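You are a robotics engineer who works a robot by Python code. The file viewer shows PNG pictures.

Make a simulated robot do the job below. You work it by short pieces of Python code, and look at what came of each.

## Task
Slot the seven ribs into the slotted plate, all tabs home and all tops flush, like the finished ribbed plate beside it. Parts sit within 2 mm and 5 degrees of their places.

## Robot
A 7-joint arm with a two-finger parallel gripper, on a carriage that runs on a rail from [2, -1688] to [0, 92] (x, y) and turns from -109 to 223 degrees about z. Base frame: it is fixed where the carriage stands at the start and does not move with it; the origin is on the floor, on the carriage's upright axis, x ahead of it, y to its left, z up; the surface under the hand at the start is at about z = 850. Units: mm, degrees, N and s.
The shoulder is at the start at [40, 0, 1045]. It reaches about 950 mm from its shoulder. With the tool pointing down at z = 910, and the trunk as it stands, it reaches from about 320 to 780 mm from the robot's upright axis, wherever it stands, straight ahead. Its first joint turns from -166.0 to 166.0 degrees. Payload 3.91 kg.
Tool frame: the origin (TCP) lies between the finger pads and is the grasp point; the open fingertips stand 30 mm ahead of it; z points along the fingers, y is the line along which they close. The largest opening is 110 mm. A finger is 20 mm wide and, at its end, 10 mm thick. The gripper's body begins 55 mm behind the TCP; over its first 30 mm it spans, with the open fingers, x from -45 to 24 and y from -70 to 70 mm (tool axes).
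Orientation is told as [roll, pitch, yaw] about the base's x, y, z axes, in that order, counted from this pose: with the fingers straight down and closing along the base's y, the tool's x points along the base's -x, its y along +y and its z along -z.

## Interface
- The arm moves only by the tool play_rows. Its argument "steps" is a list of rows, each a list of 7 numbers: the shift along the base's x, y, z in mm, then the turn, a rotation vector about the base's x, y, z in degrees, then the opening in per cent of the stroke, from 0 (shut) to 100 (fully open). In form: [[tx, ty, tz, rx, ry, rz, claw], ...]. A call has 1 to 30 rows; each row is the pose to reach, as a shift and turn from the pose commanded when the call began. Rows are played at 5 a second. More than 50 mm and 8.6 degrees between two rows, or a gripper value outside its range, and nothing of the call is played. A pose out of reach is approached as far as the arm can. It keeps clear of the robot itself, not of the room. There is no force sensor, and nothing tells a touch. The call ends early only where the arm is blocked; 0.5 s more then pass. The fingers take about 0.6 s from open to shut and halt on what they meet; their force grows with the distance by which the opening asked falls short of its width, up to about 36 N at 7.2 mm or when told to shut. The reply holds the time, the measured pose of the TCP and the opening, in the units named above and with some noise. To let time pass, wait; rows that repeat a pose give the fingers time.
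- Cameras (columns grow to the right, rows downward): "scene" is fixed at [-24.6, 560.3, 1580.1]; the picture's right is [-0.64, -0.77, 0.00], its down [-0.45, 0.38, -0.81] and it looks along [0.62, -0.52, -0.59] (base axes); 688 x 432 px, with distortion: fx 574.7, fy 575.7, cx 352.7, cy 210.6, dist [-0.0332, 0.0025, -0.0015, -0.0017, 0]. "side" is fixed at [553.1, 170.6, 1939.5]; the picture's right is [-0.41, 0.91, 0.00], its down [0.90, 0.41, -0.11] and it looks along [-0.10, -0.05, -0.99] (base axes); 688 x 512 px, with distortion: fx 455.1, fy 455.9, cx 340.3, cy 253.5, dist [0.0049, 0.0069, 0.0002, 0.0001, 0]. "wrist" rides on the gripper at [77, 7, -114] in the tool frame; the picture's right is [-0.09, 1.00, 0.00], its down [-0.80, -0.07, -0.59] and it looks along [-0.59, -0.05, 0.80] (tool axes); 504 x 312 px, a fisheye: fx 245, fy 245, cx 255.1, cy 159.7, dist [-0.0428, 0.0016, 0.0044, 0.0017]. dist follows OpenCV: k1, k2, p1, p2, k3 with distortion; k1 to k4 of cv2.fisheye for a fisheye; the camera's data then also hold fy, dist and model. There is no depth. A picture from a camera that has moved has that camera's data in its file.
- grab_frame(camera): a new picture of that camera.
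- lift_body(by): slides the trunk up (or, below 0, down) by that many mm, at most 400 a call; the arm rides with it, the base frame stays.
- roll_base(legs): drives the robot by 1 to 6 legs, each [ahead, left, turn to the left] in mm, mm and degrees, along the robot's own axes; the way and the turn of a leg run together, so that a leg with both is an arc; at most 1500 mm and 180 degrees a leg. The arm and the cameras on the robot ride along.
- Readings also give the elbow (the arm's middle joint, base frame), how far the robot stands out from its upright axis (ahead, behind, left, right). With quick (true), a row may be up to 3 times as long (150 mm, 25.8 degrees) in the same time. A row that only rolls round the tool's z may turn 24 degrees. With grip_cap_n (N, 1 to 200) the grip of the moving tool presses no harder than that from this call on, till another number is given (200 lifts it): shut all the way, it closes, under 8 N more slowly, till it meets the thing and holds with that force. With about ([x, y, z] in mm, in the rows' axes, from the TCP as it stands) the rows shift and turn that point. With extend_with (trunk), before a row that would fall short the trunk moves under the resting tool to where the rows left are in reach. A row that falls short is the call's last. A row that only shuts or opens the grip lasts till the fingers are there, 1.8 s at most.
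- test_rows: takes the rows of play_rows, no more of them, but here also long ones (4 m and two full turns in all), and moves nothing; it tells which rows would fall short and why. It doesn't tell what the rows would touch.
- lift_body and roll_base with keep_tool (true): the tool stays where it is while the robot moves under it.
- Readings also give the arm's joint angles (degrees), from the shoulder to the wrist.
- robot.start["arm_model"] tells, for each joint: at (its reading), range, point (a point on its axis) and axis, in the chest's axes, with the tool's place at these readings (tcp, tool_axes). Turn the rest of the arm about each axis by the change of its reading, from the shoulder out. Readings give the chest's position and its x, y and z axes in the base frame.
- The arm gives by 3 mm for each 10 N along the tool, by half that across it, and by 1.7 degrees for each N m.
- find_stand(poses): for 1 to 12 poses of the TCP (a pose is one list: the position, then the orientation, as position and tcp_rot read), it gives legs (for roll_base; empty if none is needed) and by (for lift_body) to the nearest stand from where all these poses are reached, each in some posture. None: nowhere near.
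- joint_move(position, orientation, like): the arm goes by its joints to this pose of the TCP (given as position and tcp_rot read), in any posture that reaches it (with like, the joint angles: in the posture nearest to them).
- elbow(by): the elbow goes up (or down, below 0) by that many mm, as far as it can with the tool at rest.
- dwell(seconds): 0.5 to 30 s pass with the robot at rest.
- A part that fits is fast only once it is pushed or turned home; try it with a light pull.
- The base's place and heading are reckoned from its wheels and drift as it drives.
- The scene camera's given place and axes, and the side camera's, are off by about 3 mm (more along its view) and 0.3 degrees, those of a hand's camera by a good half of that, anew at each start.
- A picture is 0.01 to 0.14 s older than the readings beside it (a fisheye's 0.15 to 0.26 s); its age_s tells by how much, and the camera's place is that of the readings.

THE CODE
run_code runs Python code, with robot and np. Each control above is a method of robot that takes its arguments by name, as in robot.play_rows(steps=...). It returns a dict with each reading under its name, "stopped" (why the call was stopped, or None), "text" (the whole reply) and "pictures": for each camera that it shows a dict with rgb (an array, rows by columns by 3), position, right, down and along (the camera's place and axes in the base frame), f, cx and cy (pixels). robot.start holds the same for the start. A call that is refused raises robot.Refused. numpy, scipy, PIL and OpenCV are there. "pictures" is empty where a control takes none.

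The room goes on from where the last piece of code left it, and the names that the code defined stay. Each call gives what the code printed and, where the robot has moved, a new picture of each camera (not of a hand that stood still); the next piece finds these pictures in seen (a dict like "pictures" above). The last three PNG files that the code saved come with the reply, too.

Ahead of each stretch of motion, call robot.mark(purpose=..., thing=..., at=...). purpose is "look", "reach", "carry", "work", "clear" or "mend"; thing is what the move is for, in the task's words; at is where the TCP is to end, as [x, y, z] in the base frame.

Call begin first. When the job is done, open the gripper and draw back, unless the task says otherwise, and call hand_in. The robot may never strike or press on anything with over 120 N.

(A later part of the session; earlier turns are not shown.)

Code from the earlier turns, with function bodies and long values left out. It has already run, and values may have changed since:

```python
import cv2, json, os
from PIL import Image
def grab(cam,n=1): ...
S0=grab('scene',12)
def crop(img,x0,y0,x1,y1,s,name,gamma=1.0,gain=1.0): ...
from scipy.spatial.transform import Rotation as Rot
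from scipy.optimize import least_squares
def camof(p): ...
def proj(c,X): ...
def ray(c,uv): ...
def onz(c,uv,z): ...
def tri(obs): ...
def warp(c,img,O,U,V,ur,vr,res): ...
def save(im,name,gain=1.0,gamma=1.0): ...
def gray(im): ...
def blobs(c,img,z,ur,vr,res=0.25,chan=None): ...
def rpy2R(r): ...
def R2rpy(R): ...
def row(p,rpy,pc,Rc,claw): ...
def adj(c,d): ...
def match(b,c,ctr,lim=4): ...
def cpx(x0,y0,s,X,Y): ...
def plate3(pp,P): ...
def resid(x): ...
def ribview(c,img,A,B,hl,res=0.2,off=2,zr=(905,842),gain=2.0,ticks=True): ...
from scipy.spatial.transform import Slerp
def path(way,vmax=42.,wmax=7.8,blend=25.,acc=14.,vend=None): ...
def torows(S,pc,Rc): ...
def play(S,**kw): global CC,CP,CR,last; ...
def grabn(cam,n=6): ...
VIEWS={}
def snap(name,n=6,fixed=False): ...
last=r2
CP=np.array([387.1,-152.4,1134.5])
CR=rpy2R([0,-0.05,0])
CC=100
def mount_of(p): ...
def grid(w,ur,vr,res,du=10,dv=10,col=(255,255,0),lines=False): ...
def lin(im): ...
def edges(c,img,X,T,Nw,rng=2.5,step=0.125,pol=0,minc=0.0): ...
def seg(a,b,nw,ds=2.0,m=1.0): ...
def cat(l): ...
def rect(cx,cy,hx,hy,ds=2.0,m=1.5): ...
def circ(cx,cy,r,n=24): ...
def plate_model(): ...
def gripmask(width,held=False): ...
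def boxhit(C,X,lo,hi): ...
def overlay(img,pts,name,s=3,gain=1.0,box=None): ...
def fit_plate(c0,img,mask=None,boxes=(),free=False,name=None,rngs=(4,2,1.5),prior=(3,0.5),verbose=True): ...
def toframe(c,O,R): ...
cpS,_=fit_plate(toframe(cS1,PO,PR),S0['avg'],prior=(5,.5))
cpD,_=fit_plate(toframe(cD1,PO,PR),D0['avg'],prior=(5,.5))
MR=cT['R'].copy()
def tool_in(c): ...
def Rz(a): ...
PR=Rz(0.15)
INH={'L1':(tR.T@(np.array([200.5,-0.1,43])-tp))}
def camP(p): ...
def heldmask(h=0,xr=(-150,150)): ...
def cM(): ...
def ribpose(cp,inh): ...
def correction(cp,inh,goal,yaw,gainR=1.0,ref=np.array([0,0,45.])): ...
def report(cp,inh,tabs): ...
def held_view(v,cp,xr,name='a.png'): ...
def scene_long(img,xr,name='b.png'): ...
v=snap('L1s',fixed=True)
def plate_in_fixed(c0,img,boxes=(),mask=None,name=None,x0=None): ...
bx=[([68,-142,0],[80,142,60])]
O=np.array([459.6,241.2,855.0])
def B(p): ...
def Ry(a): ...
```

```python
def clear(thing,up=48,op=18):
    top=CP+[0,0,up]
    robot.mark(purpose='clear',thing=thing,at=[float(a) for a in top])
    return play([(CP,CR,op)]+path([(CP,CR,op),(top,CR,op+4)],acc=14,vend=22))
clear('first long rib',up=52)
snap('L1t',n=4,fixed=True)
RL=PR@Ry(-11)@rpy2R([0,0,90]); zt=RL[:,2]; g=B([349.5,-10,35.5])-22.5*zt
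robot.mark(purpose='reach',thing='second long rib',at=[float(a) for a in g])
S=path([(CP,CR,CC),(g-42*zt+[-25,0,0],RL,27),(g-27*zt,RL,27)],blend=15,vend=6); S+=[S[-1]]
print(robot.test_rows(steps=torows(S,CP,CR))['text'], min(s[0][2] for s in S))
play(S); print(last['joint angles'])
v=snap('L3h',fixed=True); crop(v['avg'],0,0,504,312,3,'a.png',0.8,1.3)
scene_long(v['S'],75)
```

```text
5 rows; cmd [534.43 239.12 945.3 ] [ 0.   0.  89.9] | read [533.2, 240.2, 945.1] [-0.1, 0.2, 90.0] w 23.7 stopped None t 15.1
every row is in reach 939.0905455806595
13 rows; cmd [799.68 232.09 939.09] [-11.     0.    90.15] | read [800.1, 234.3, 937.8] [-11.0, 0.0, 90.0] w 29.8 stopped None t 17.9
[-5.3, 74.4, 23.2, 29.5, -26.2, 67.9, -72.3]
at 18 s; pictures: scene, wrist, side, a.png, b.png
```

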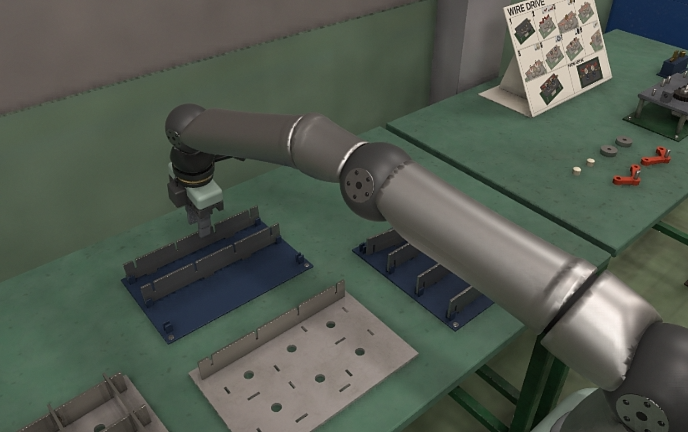

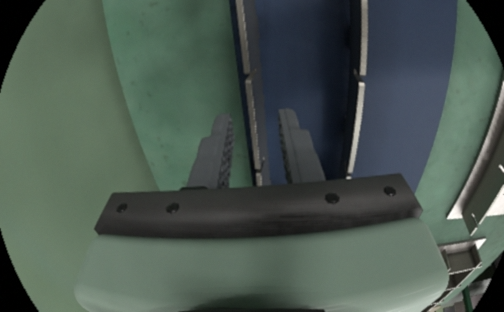

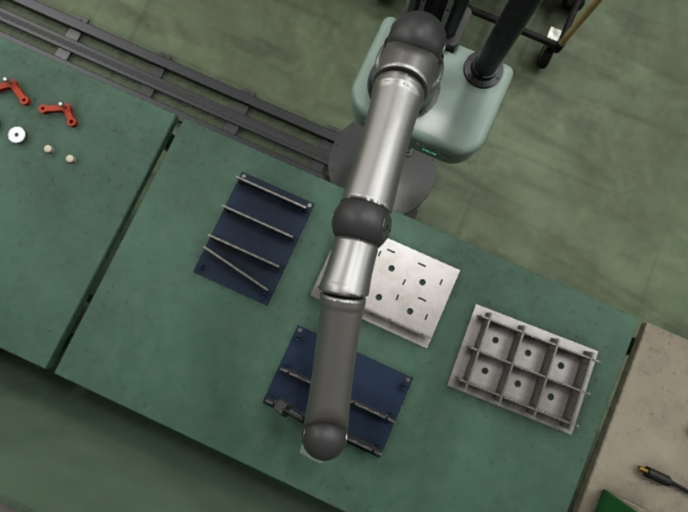

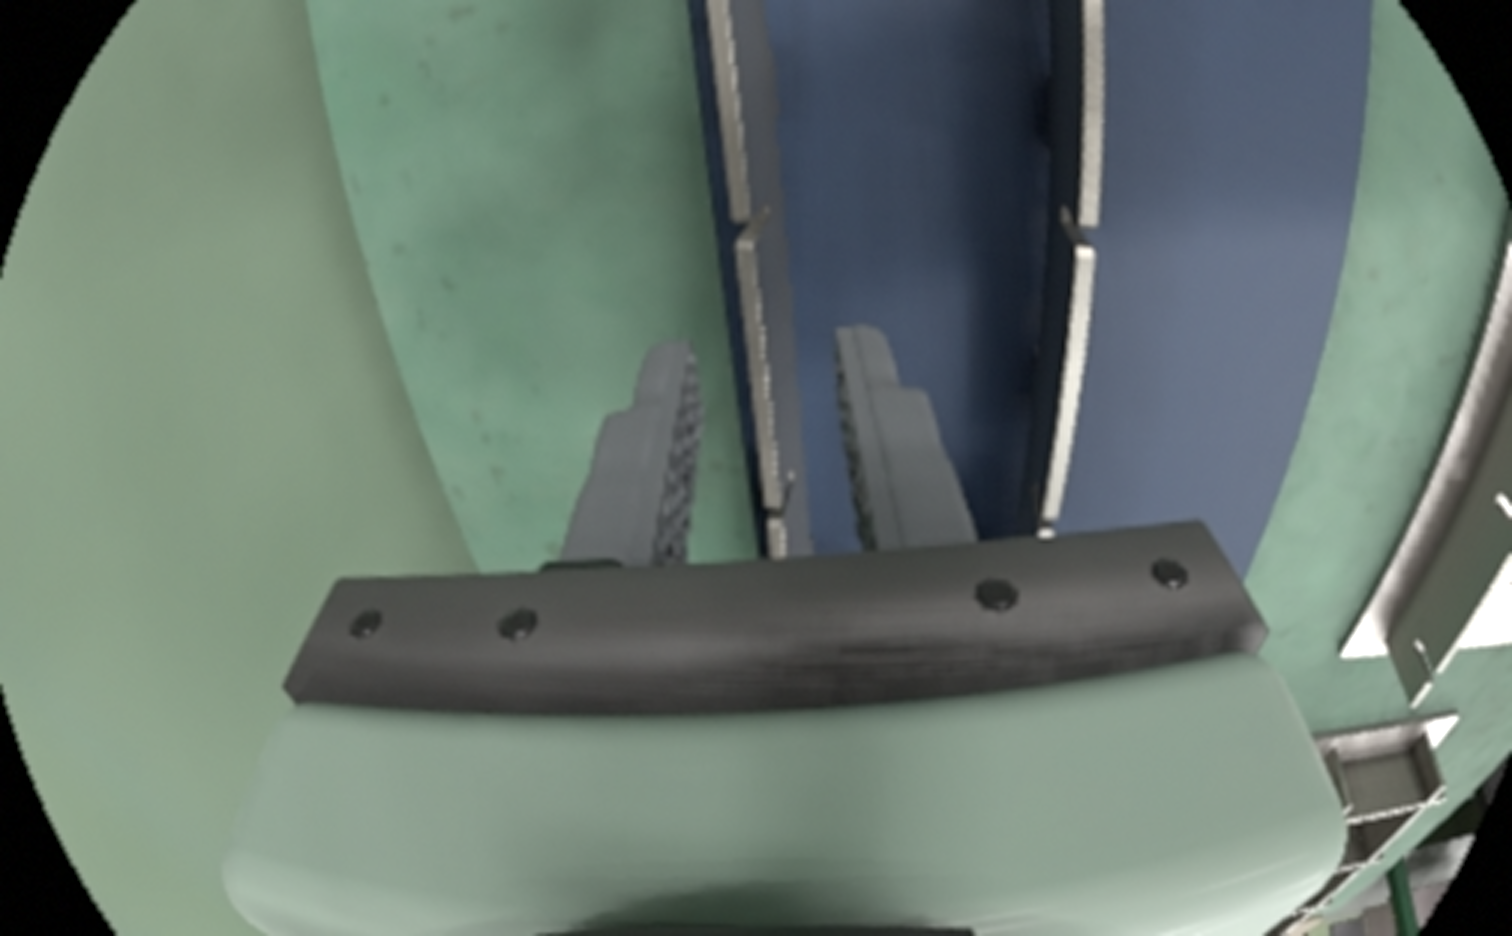

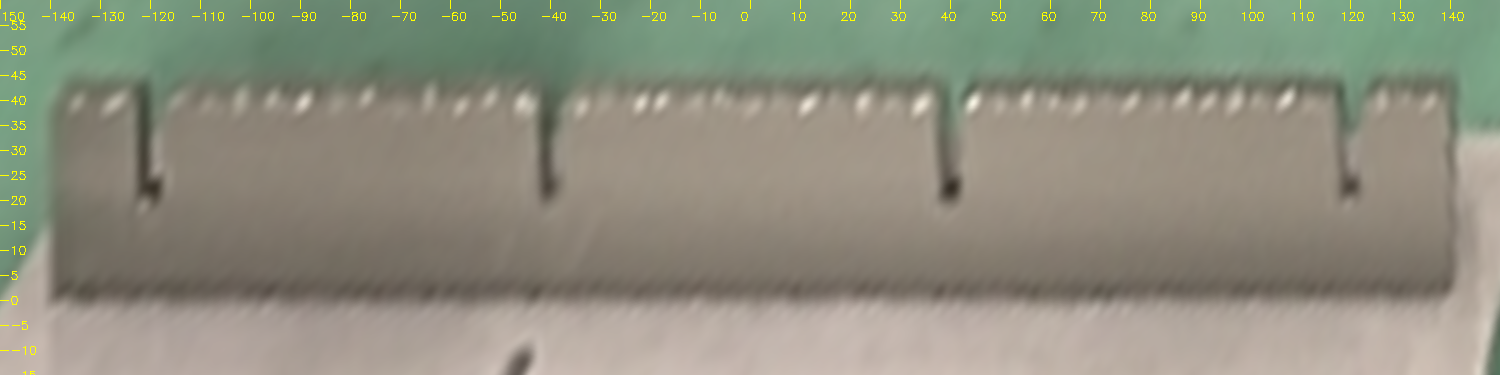

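```python
MROT=np.array([-0.08,-0.16,0.05])
def camP2(p):
    c=camP(p); Rt=c['R'].T@MR; return adj(c,np.r_[0,0,0,Rt@MROT])
def longtop(xr,z,y0=0):
    L=[]
    for a,b in((-139,-125),(-115,-45),(-35,35),(45,115)):
        for s in(-1,1): L.append(seg([xr+2*s,y0+a,z],[xr+2*s,y0+b,z],[-s,0,0],3,1))
    for n in(-120,-40,40):
        for s in(-1,1): L.append(seg([xr-1.2,y0+n+s*2.4,z-2],[xr+1.2,y0+n+s*2.4,z-2],[0,s,0],0.4,0))
    return cat(L)
def fit_edges(c0,img,E,mask,name=None,rngs=(4,2,1.5),prior=(3,0.08),minc=4):
    X,T,N=E; x=np.zeros(7); g=gray(img)
    for rg in rngs:
        c=adj(c0,x); uv,n,b,ok=edges(c,g,X,T,N,rg,pol=1,minc=minc)
        q=np.round(proj(c,X)).astype(int); ok&=~mask[np.clip(q[:,1],0,311),np.clip(q[:,0],0,503)]
        f=lambda x:np.r_[(((proj(adj(c0,x),X[ok])-uv[ok])*n[ok]).sum(1)-x[6])/0.3,x[:3]/prior[0],x[3:6]/prior[1],x[6]/.3]
        s=least_squares(f,x,loss='soft_l1'); x=s.x
    c=adj(c0,x); print('fit n',ok.sum(),'rms %.2f'%(s.fun[:ok.sum()].std()*.3),x,'sd',np.sqrt(np.diag(np.linalg.inv(s.jac.T@s.jac))))
    if name: overlay(img,[(uv[ok],(255,0,0)),(proj(c,X[ok]),(0,255,0))],name,gain=1.4)
    return c
cp=fit_edges(camP2(v),v['avg'],cat([longtop(275,43),longtop(350,43)]),gripmask(30),'a.png')
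tp,tR=tool_in(cp); print(tp,R2rpy(tR),'cmd in plate',(CP-O)@PR,R2rpy(PR.T@CR))
Image.fromarray(grid(warp(cp,v['avg'],[348,0,0],[0,1,0],[0,0,1],(-100,50),(50,-8),0.12)*2,(-100,50),(50,-8),0.12,5,5)).save('b.png')
```

```text
fit n 189 rms 0.27 [ 2.22  0.56  1.49 -0.18  0.55 -0.04  0.21] sd [0.67 0.27 0.13 0.1  0.24 0.03 0.03]
[339.76 -10.21  83.4 ] [-10.33  -0.1   89.9 ] cmd in plate [340.05 -10.    84.09] [-11.   0.  90.]
at 18 s; pictures: a.png, b.png
```

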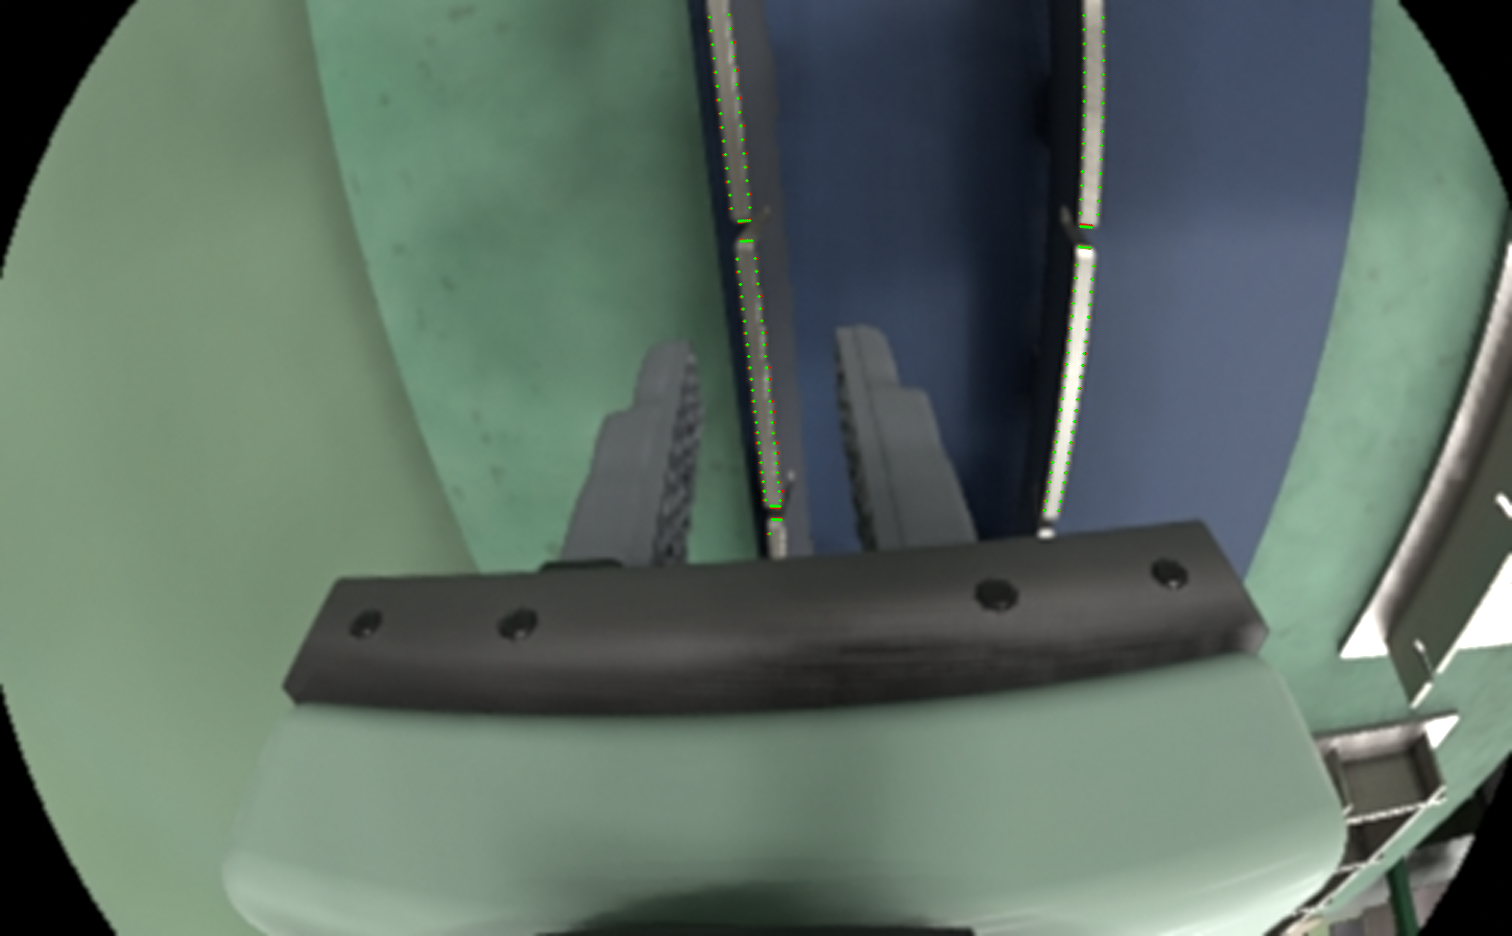

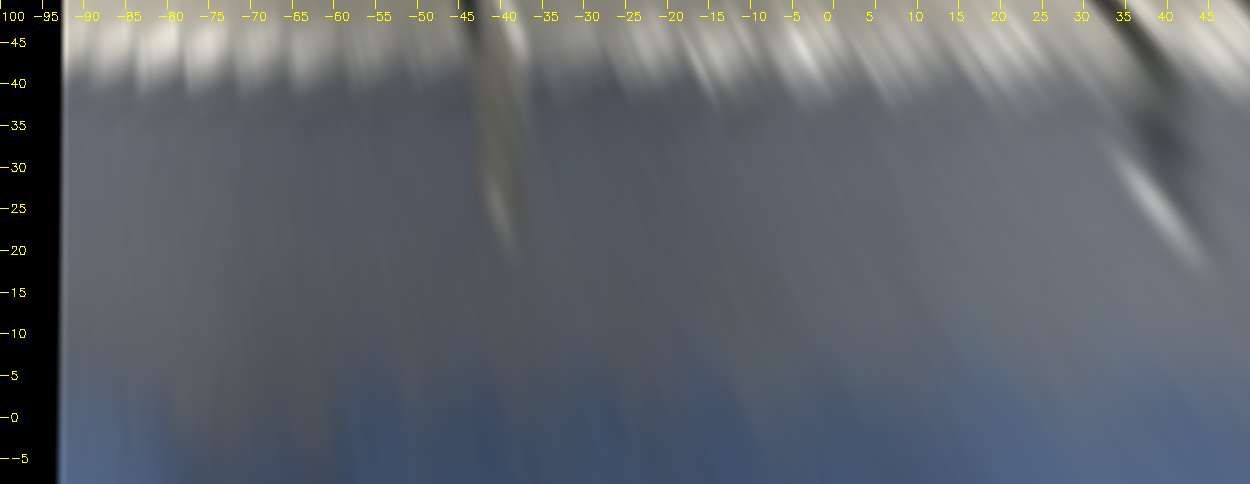

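```python
g2=g+[0.4,0,0.4]
S=path([(CP,CR,27),(g2,CR,17)],acc=9); S+=[(g2,CR,0)]
play(S); print(last['joint angles'])
v=snap('L3g',fixed=True); crop(v['avg'],100,0,400,200,5,'a.png',0.8,1.3)
Image.fromarray(np.vstack([crop(im,115,195,320,300,6,'b.png',0.9,2.0) for im in(VIEWS['L3h']['S'],v['S'])])).save('b.png')
```

```text
5 rows; cmd [805.23 232.1  912.99] [-11.     0.    90.15] | read [804.0, 233.3, 912.1] [-10.0, 0.0, 90.1] w 4.6 stopped None t 19.5
[-6.7, 80.1, 23.2, 21.4, -25.9, 70.7, -74.3]
at 19 s; pictures: scene, wrist, side, a.png, b.png
```

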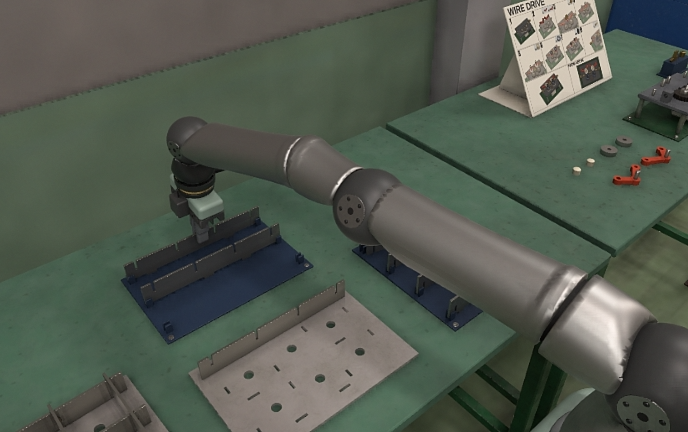

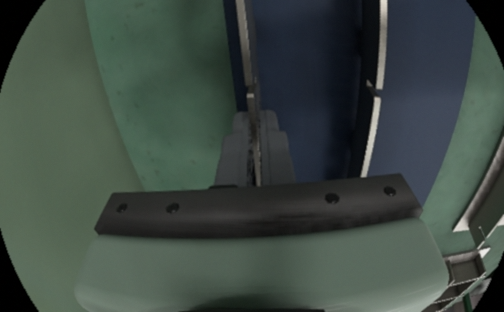

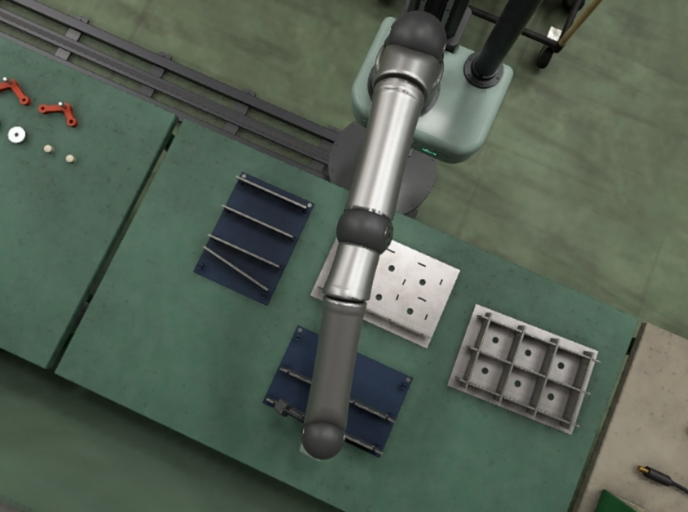

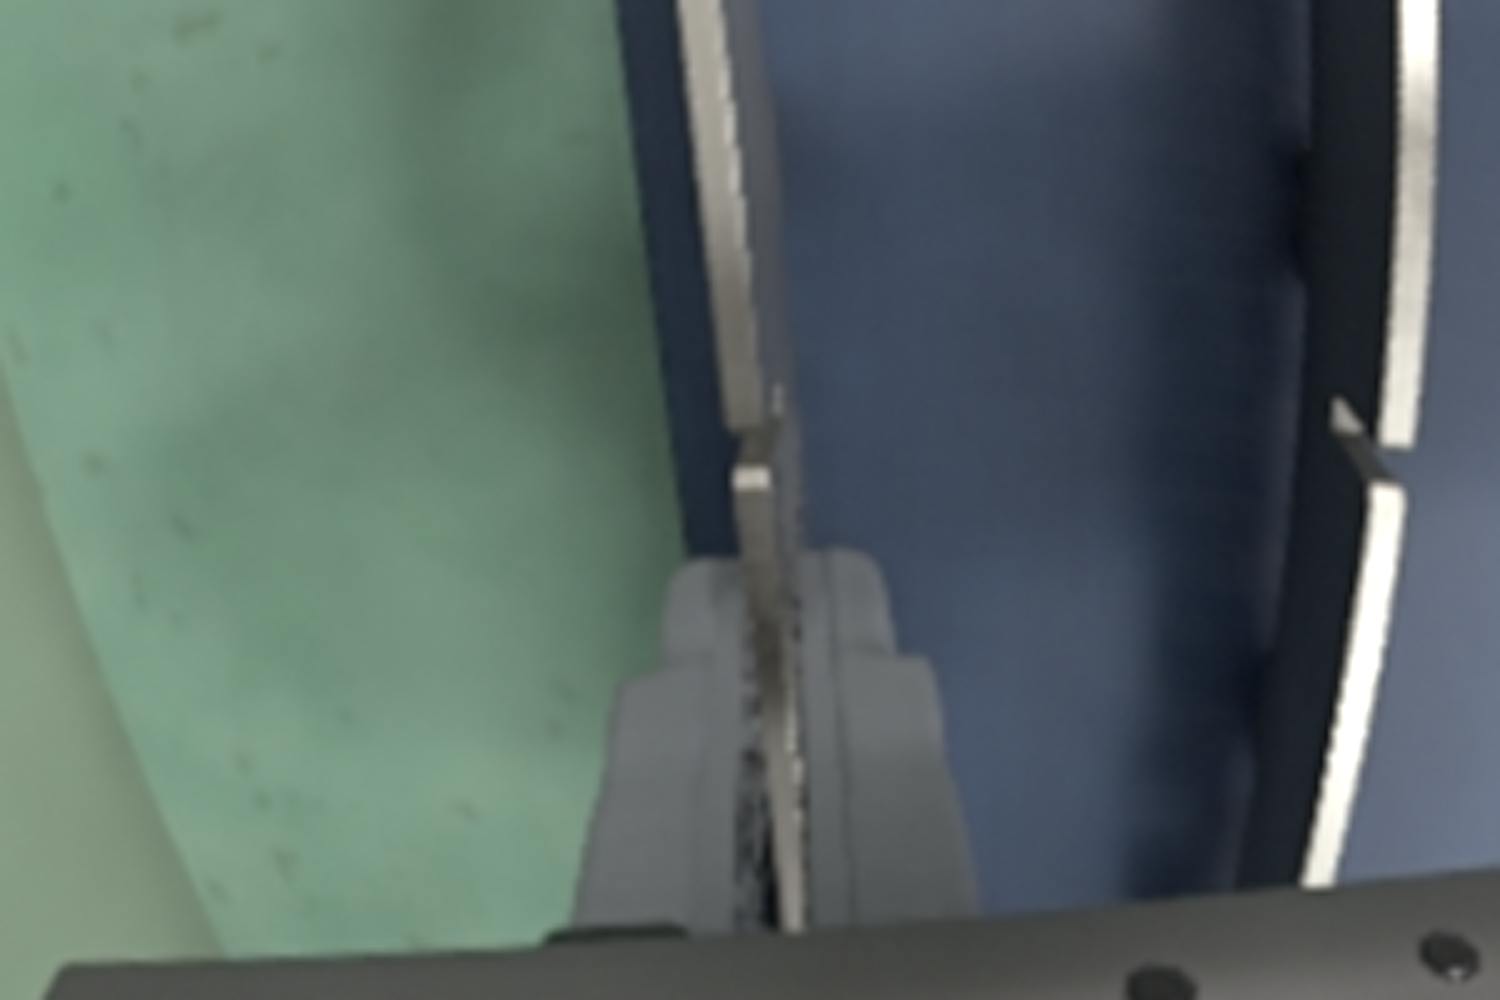

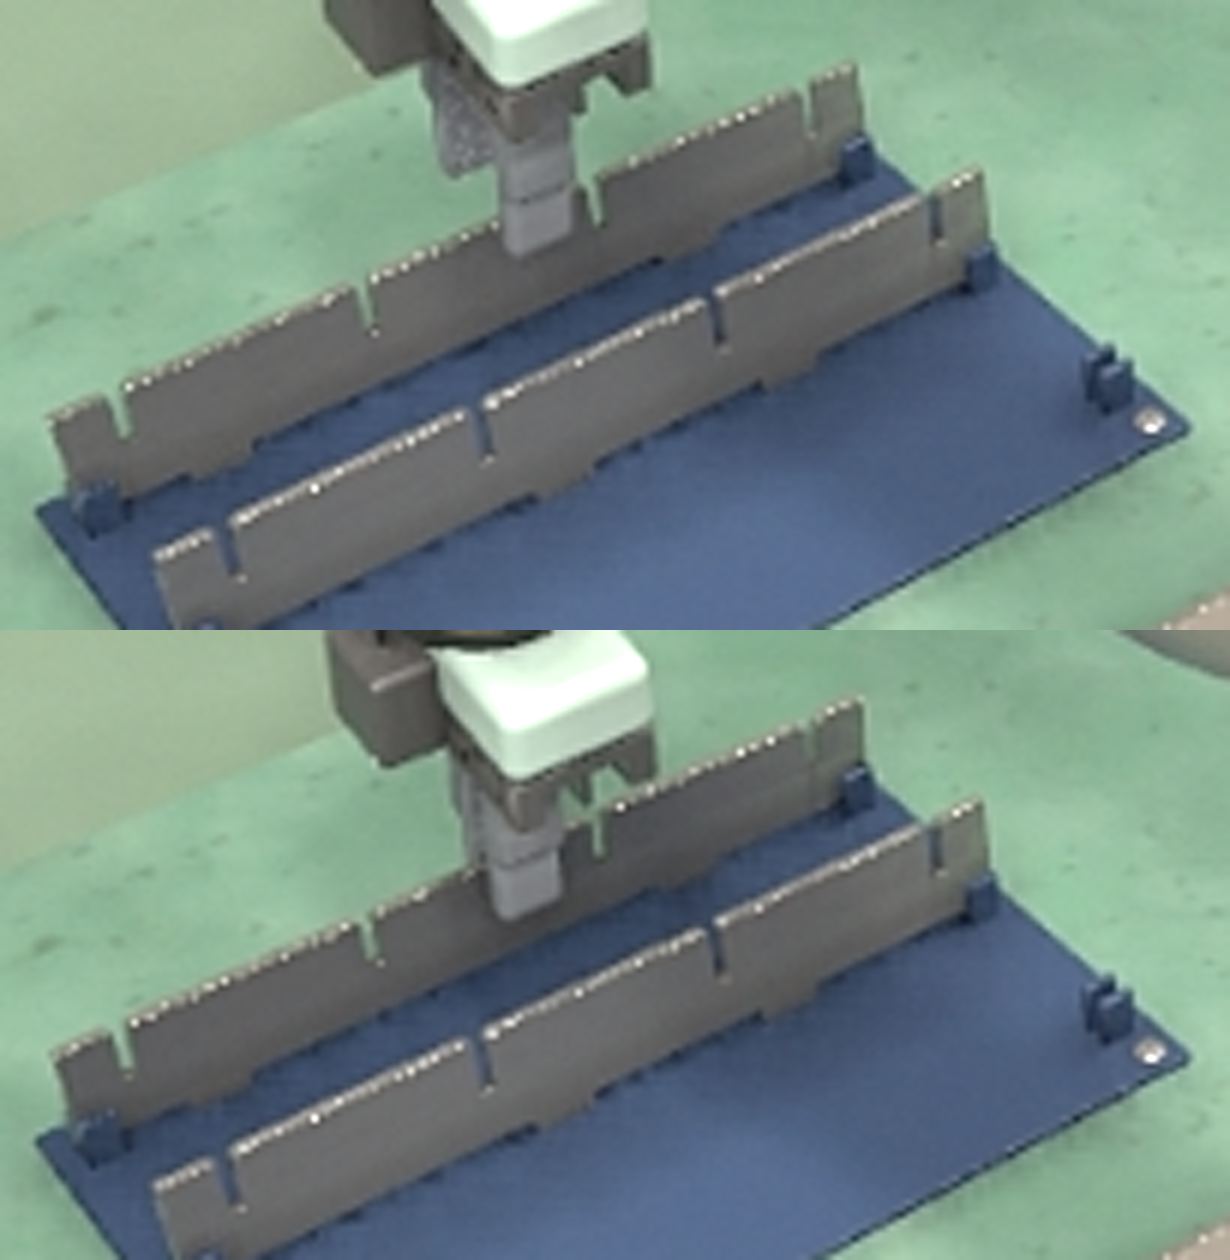

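```python
robot.mark(purpose='carry',thing='second long rib',at=[float(a) for a in B([0,-10,55])])
play([(CP+d,CR,0) for d in np.array([[-0.3,0,2.5],[-1.3,0,6],[-3,0,10],[-5,0,14],[-7,0,20],[-9,0,29],[-11,0,39],[-12,0,44]])])
v=snap('L3l',fixed=True); crop(v['avg'],100,0,400,200,4,'a.png',0.8,1.3)
crop(v['S'],115,170,320,300,6,'b.png',0.9,2.0);
```

```text
8 rows; cmd [793.23 232.1  956.99] [-11.     0.    90.15] | read [795.4, 241.3, 949.3] [-10.1, -0.5, 89.6] w 4.5 stopped None t 21.4
at 21 s; pictures: scene, wrist, side, a.png, b.png
```

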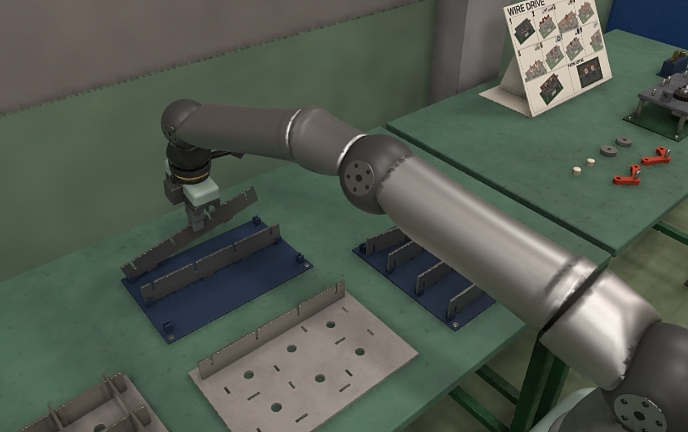

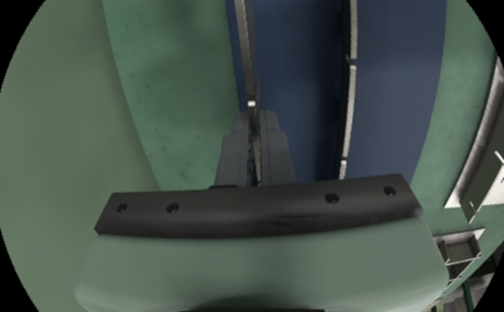

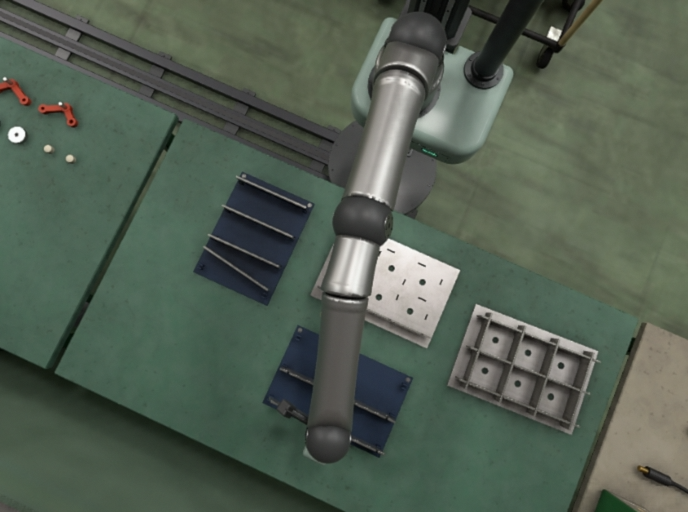

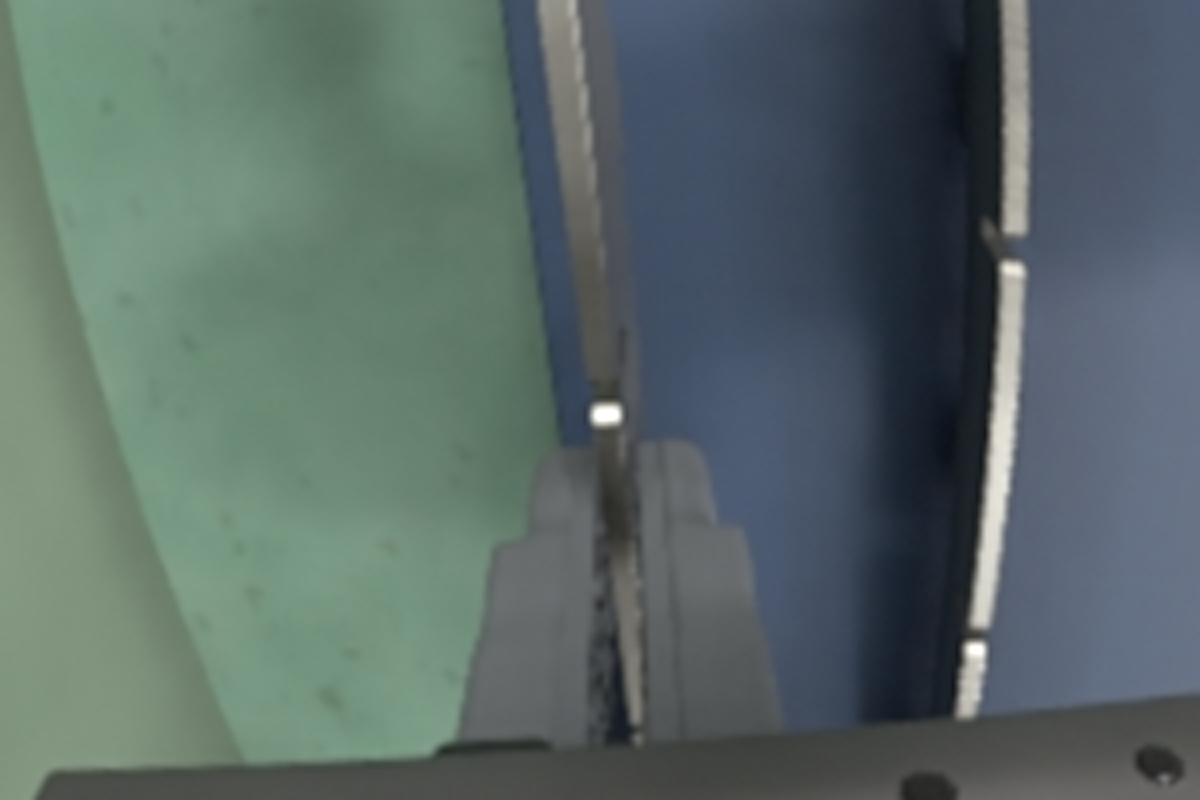

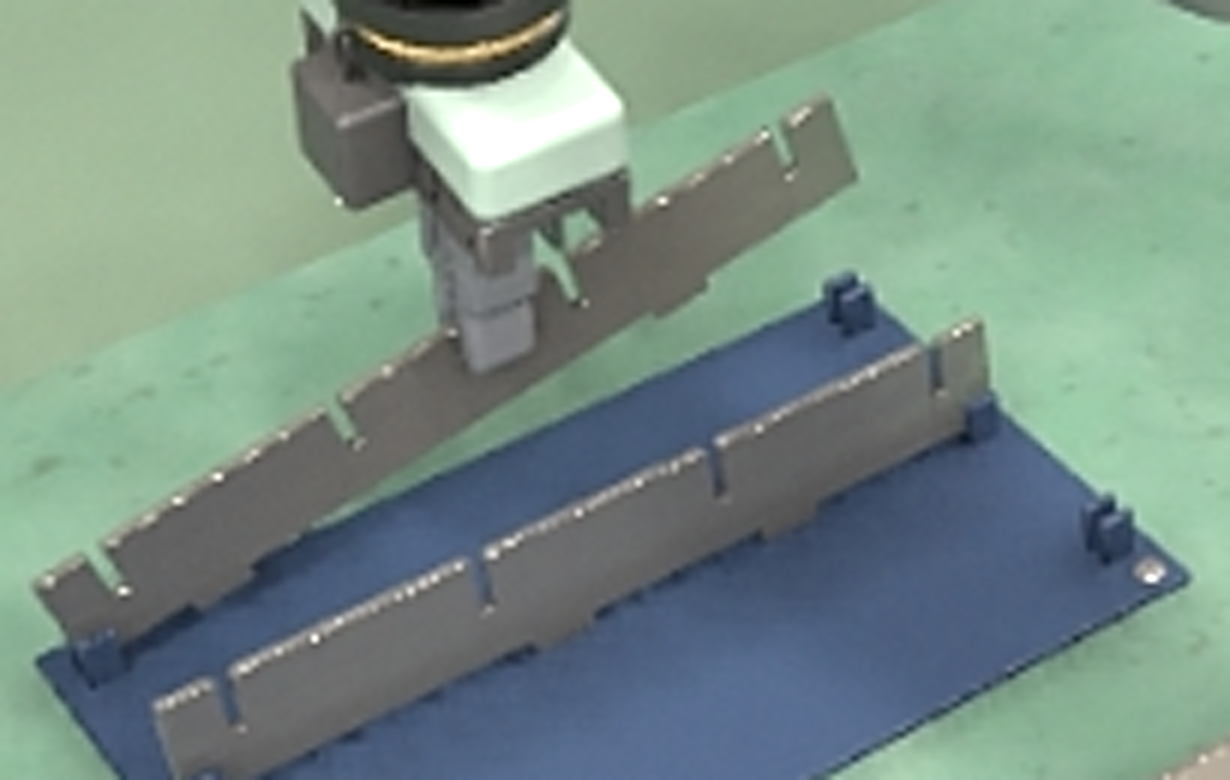

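```python
def outline(kind,tabs):
    # rib frame: u along, w up from top edge (0) to -40, tabs to -45
    if kind=='L':
        top=[(-140,0)]
        for n in(-120,-40,40,120): top+=[(n-4.4,0),(n-2.4,-2),(n-2.4,-20),(n+2.4,-20),(n+2.4,-2),(n+4.4,0)]
        top+=[(140,0),(140,-40)]
        for t in sorted(tabs,reverse=True): top+=[(t+10,-40),(t+10,-45),(t-10,-45),(t-10,-40)]
        return np.array(top+[(-140,-40)],float)
    P=[(-90,0),(90,0),(90,-40)]
    for u,k in sorted([(t,'t') for t in tabs]+[(n,'n') for n in(-75,0,75)],reverse=True):
        P+=[(u+7,-40),(u+7,-45),(u-7,-45),(u-7,-40)] if k=='t' else [(u+2.4,-40),(u+2.4,-20),(u-2.4,-20),(u-2.4,-40)]
    return np.array(P+[(-90,-40)],float)
def ribR(q): return Rot.from_euler('xyz',q[3:6],degrees=True).as_matrix()
def rib3(q,P,side): return np.c_[np.full(len(P),side*2.),P]@ribR(q).T+q[:3]
def draw(c,img,polys,box,s,gain=2.0):
    x0,y0,x1,y1=box; im=np.clip(cv2.resize(img[y0:y1,x0:x1],None,fx=s,fy=s,interpolation=cv2.INTER_CUBIC)*gain,0,255).astype(np.uint8)
    for X,col in polys:
        X=np.vstack([np.linspace(X[i],X[(i+1)%len(X)],8) for i in range(len(X))])
        cv2.polylines(im,[np.round(((proj(c,X)-[x0,y0]+.5)*s-.5)*8).astype(np.int32)],True,col,1,cv2.LINE_AA,3)
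    return im
OL3=outline('L',(-70,95))
pts=[((-2,140,0),(38,586)),((-2,-140,0),(829,101)),((-2,-140,-40),(859,178)),((-2,-120,-20),(792,176)),((-2,-40,-20),(583,303)),((-2,40,-20),(357,443)),((-2,120,-20),(123,592)),((-2,-80,-45),(708,287)),((-2,-60,-45),(657,318)),((-2,85,-45),(253,579)),((-2,105,-45),(198,612))]
X=np.array([p[0] for p in pts],float);U=np.array([cpx(115,170,6,*p[1]) for p in pts])
def f(q):
    e=q[:3]+ribR(q)@[0,135,-35]
    return np.r_[(proj(cpS,X@ribR(q).T+q[:3])-U).ravel()/.3,(e[0]-350)/.3,(q[5])/1.]
s=least_squares(f,[340,0,80,-15,-6,0]); q=s.x; print(q,s.fun.std()*.3); print('end corner',q[:3]+ribR(q)@[0,140,-40],'pad centre',q[:3]+ribR(q)@[0,-10,-7.5])
Image.fromarray(draw(cpS,v['S'],[(rib3(q,OL3,-1),(255,0,0))],(115,170,275,295),8)).save('a.png')
ims=[crop(im,116,258,146,290,14,'b.png',0.9,2.6) for im in(VIEWS['L3h']['S'],VIEWS['L3g']['S'],v['S'])]
Image.fromarray(np.hstack(ims)).save('b.png')
Image.fromarray(np.vstack([grid(warp(cpD,im,[0,0,43],[0,1,0],[1,0,0],(-160,160),(310,380),0.25)*1.8,(-160,160),(310,380),0.25) for im in(VIEWS['L1t']['D'],VIEWS['L3g']['D'],v['D'])])).save('c.png')
```

```text
[341.48   9.18  72.77 -12.57  -6.04  -0.82] 0.38673882209530863
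end corner [350.63 137.01   3.65] pad centre [341.86  -2.21  67.66]
at 21 s; pictures: a.png, b.png, c.png
```

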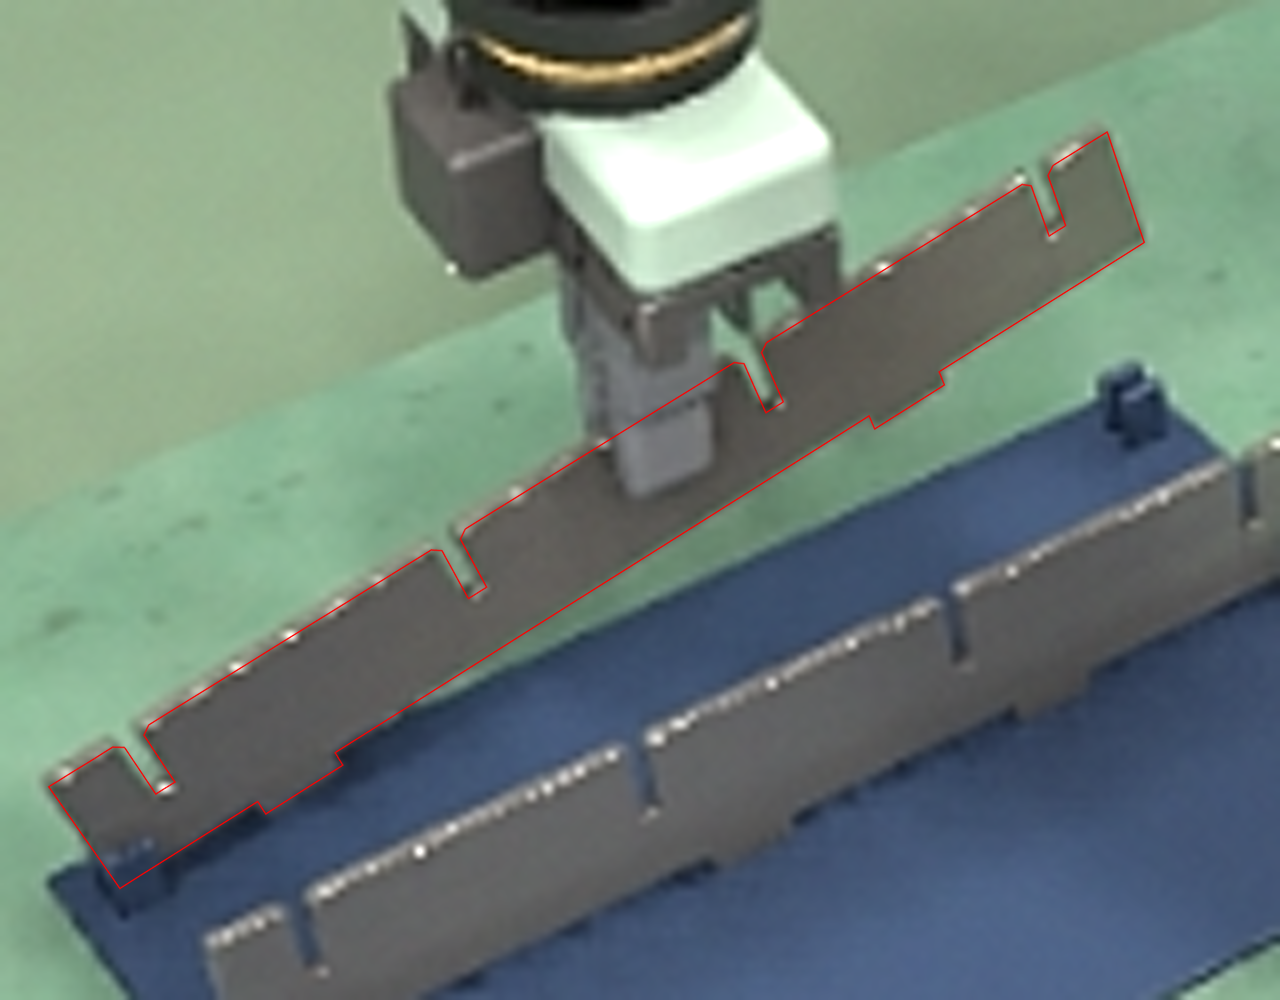

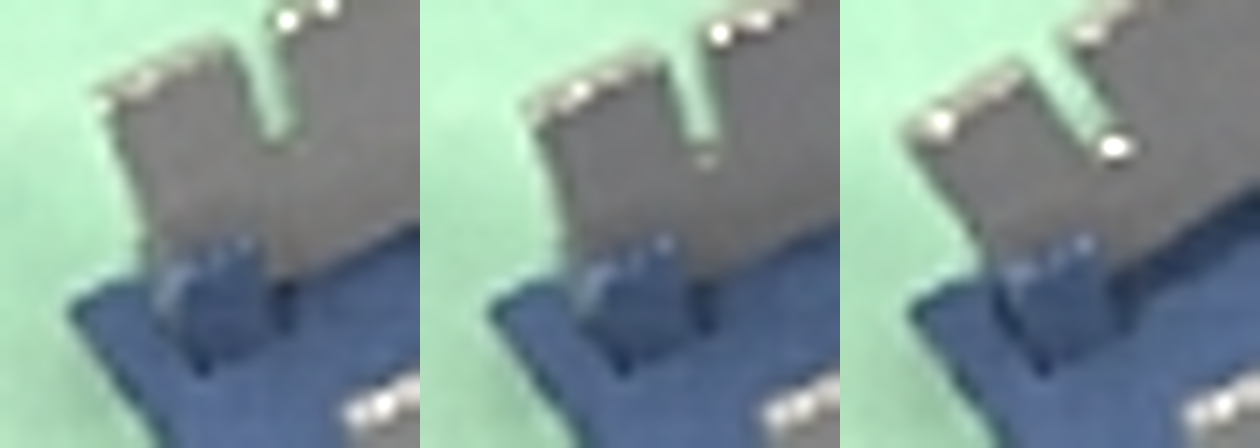

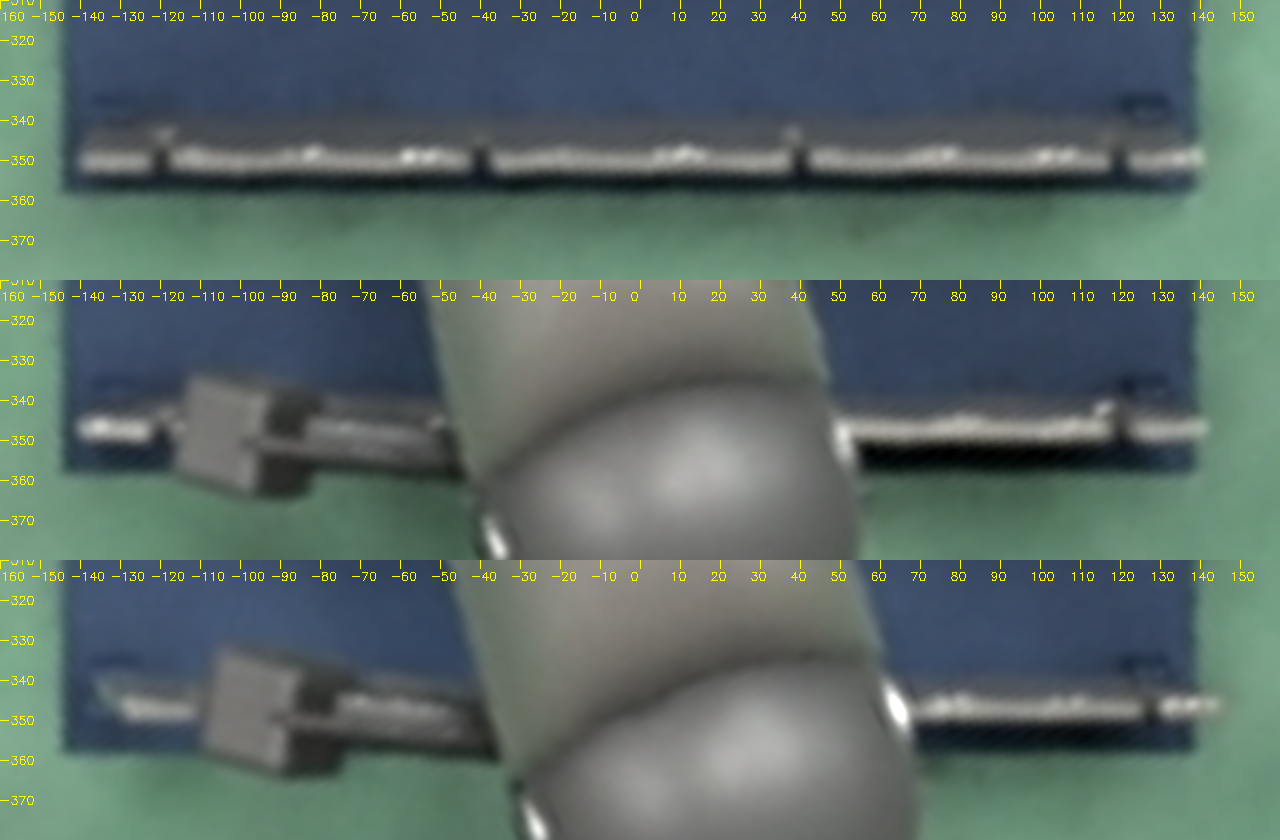

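```python
robot.mark(purpose='mend',thing='second long rib',at=[802.4,232.1,957.0])
RL2=PR@Ry(-12)@rpy2R([0,0,90]); t1=np.array([802.4,232.1,956.9])
sl=Slerp([0,1],Rot.from_matrix([CR,RL2]))
S=[(CP+(t1-CP)*a,sl(a).as_matrix(),0) for a in(0.25,0.5,0.75,1,1)]
print(robot.test_rows(steps=torows(S,CP,CR))['text'])
play(S); print(last['joint angles'])
v=snap('L3m',fixed=True); crop(v['avg'],100,0,400,200,4,'b.png',0.8,1.3)
Image.fromarray(draw(cpS,v['S'],[(rib3(q,OL3,-1),(255,0,0))],(115,170,275,295),8)).save('a.png')
```

```text
every row is in reach
5 rows; cmd [802.4 232.1 956.9] [-12.     0.    90.15] | read [800.1, 241.9, 951.1] [-10.5, -0.6, 90.8] w 4.7 stopped None t 22.5
[-6.0, 74.5, 23.3, 27.0, -25.2, 70.2, -73.5]
at 23 s; pictures: scene, wrist, side, b.png, a.png
```

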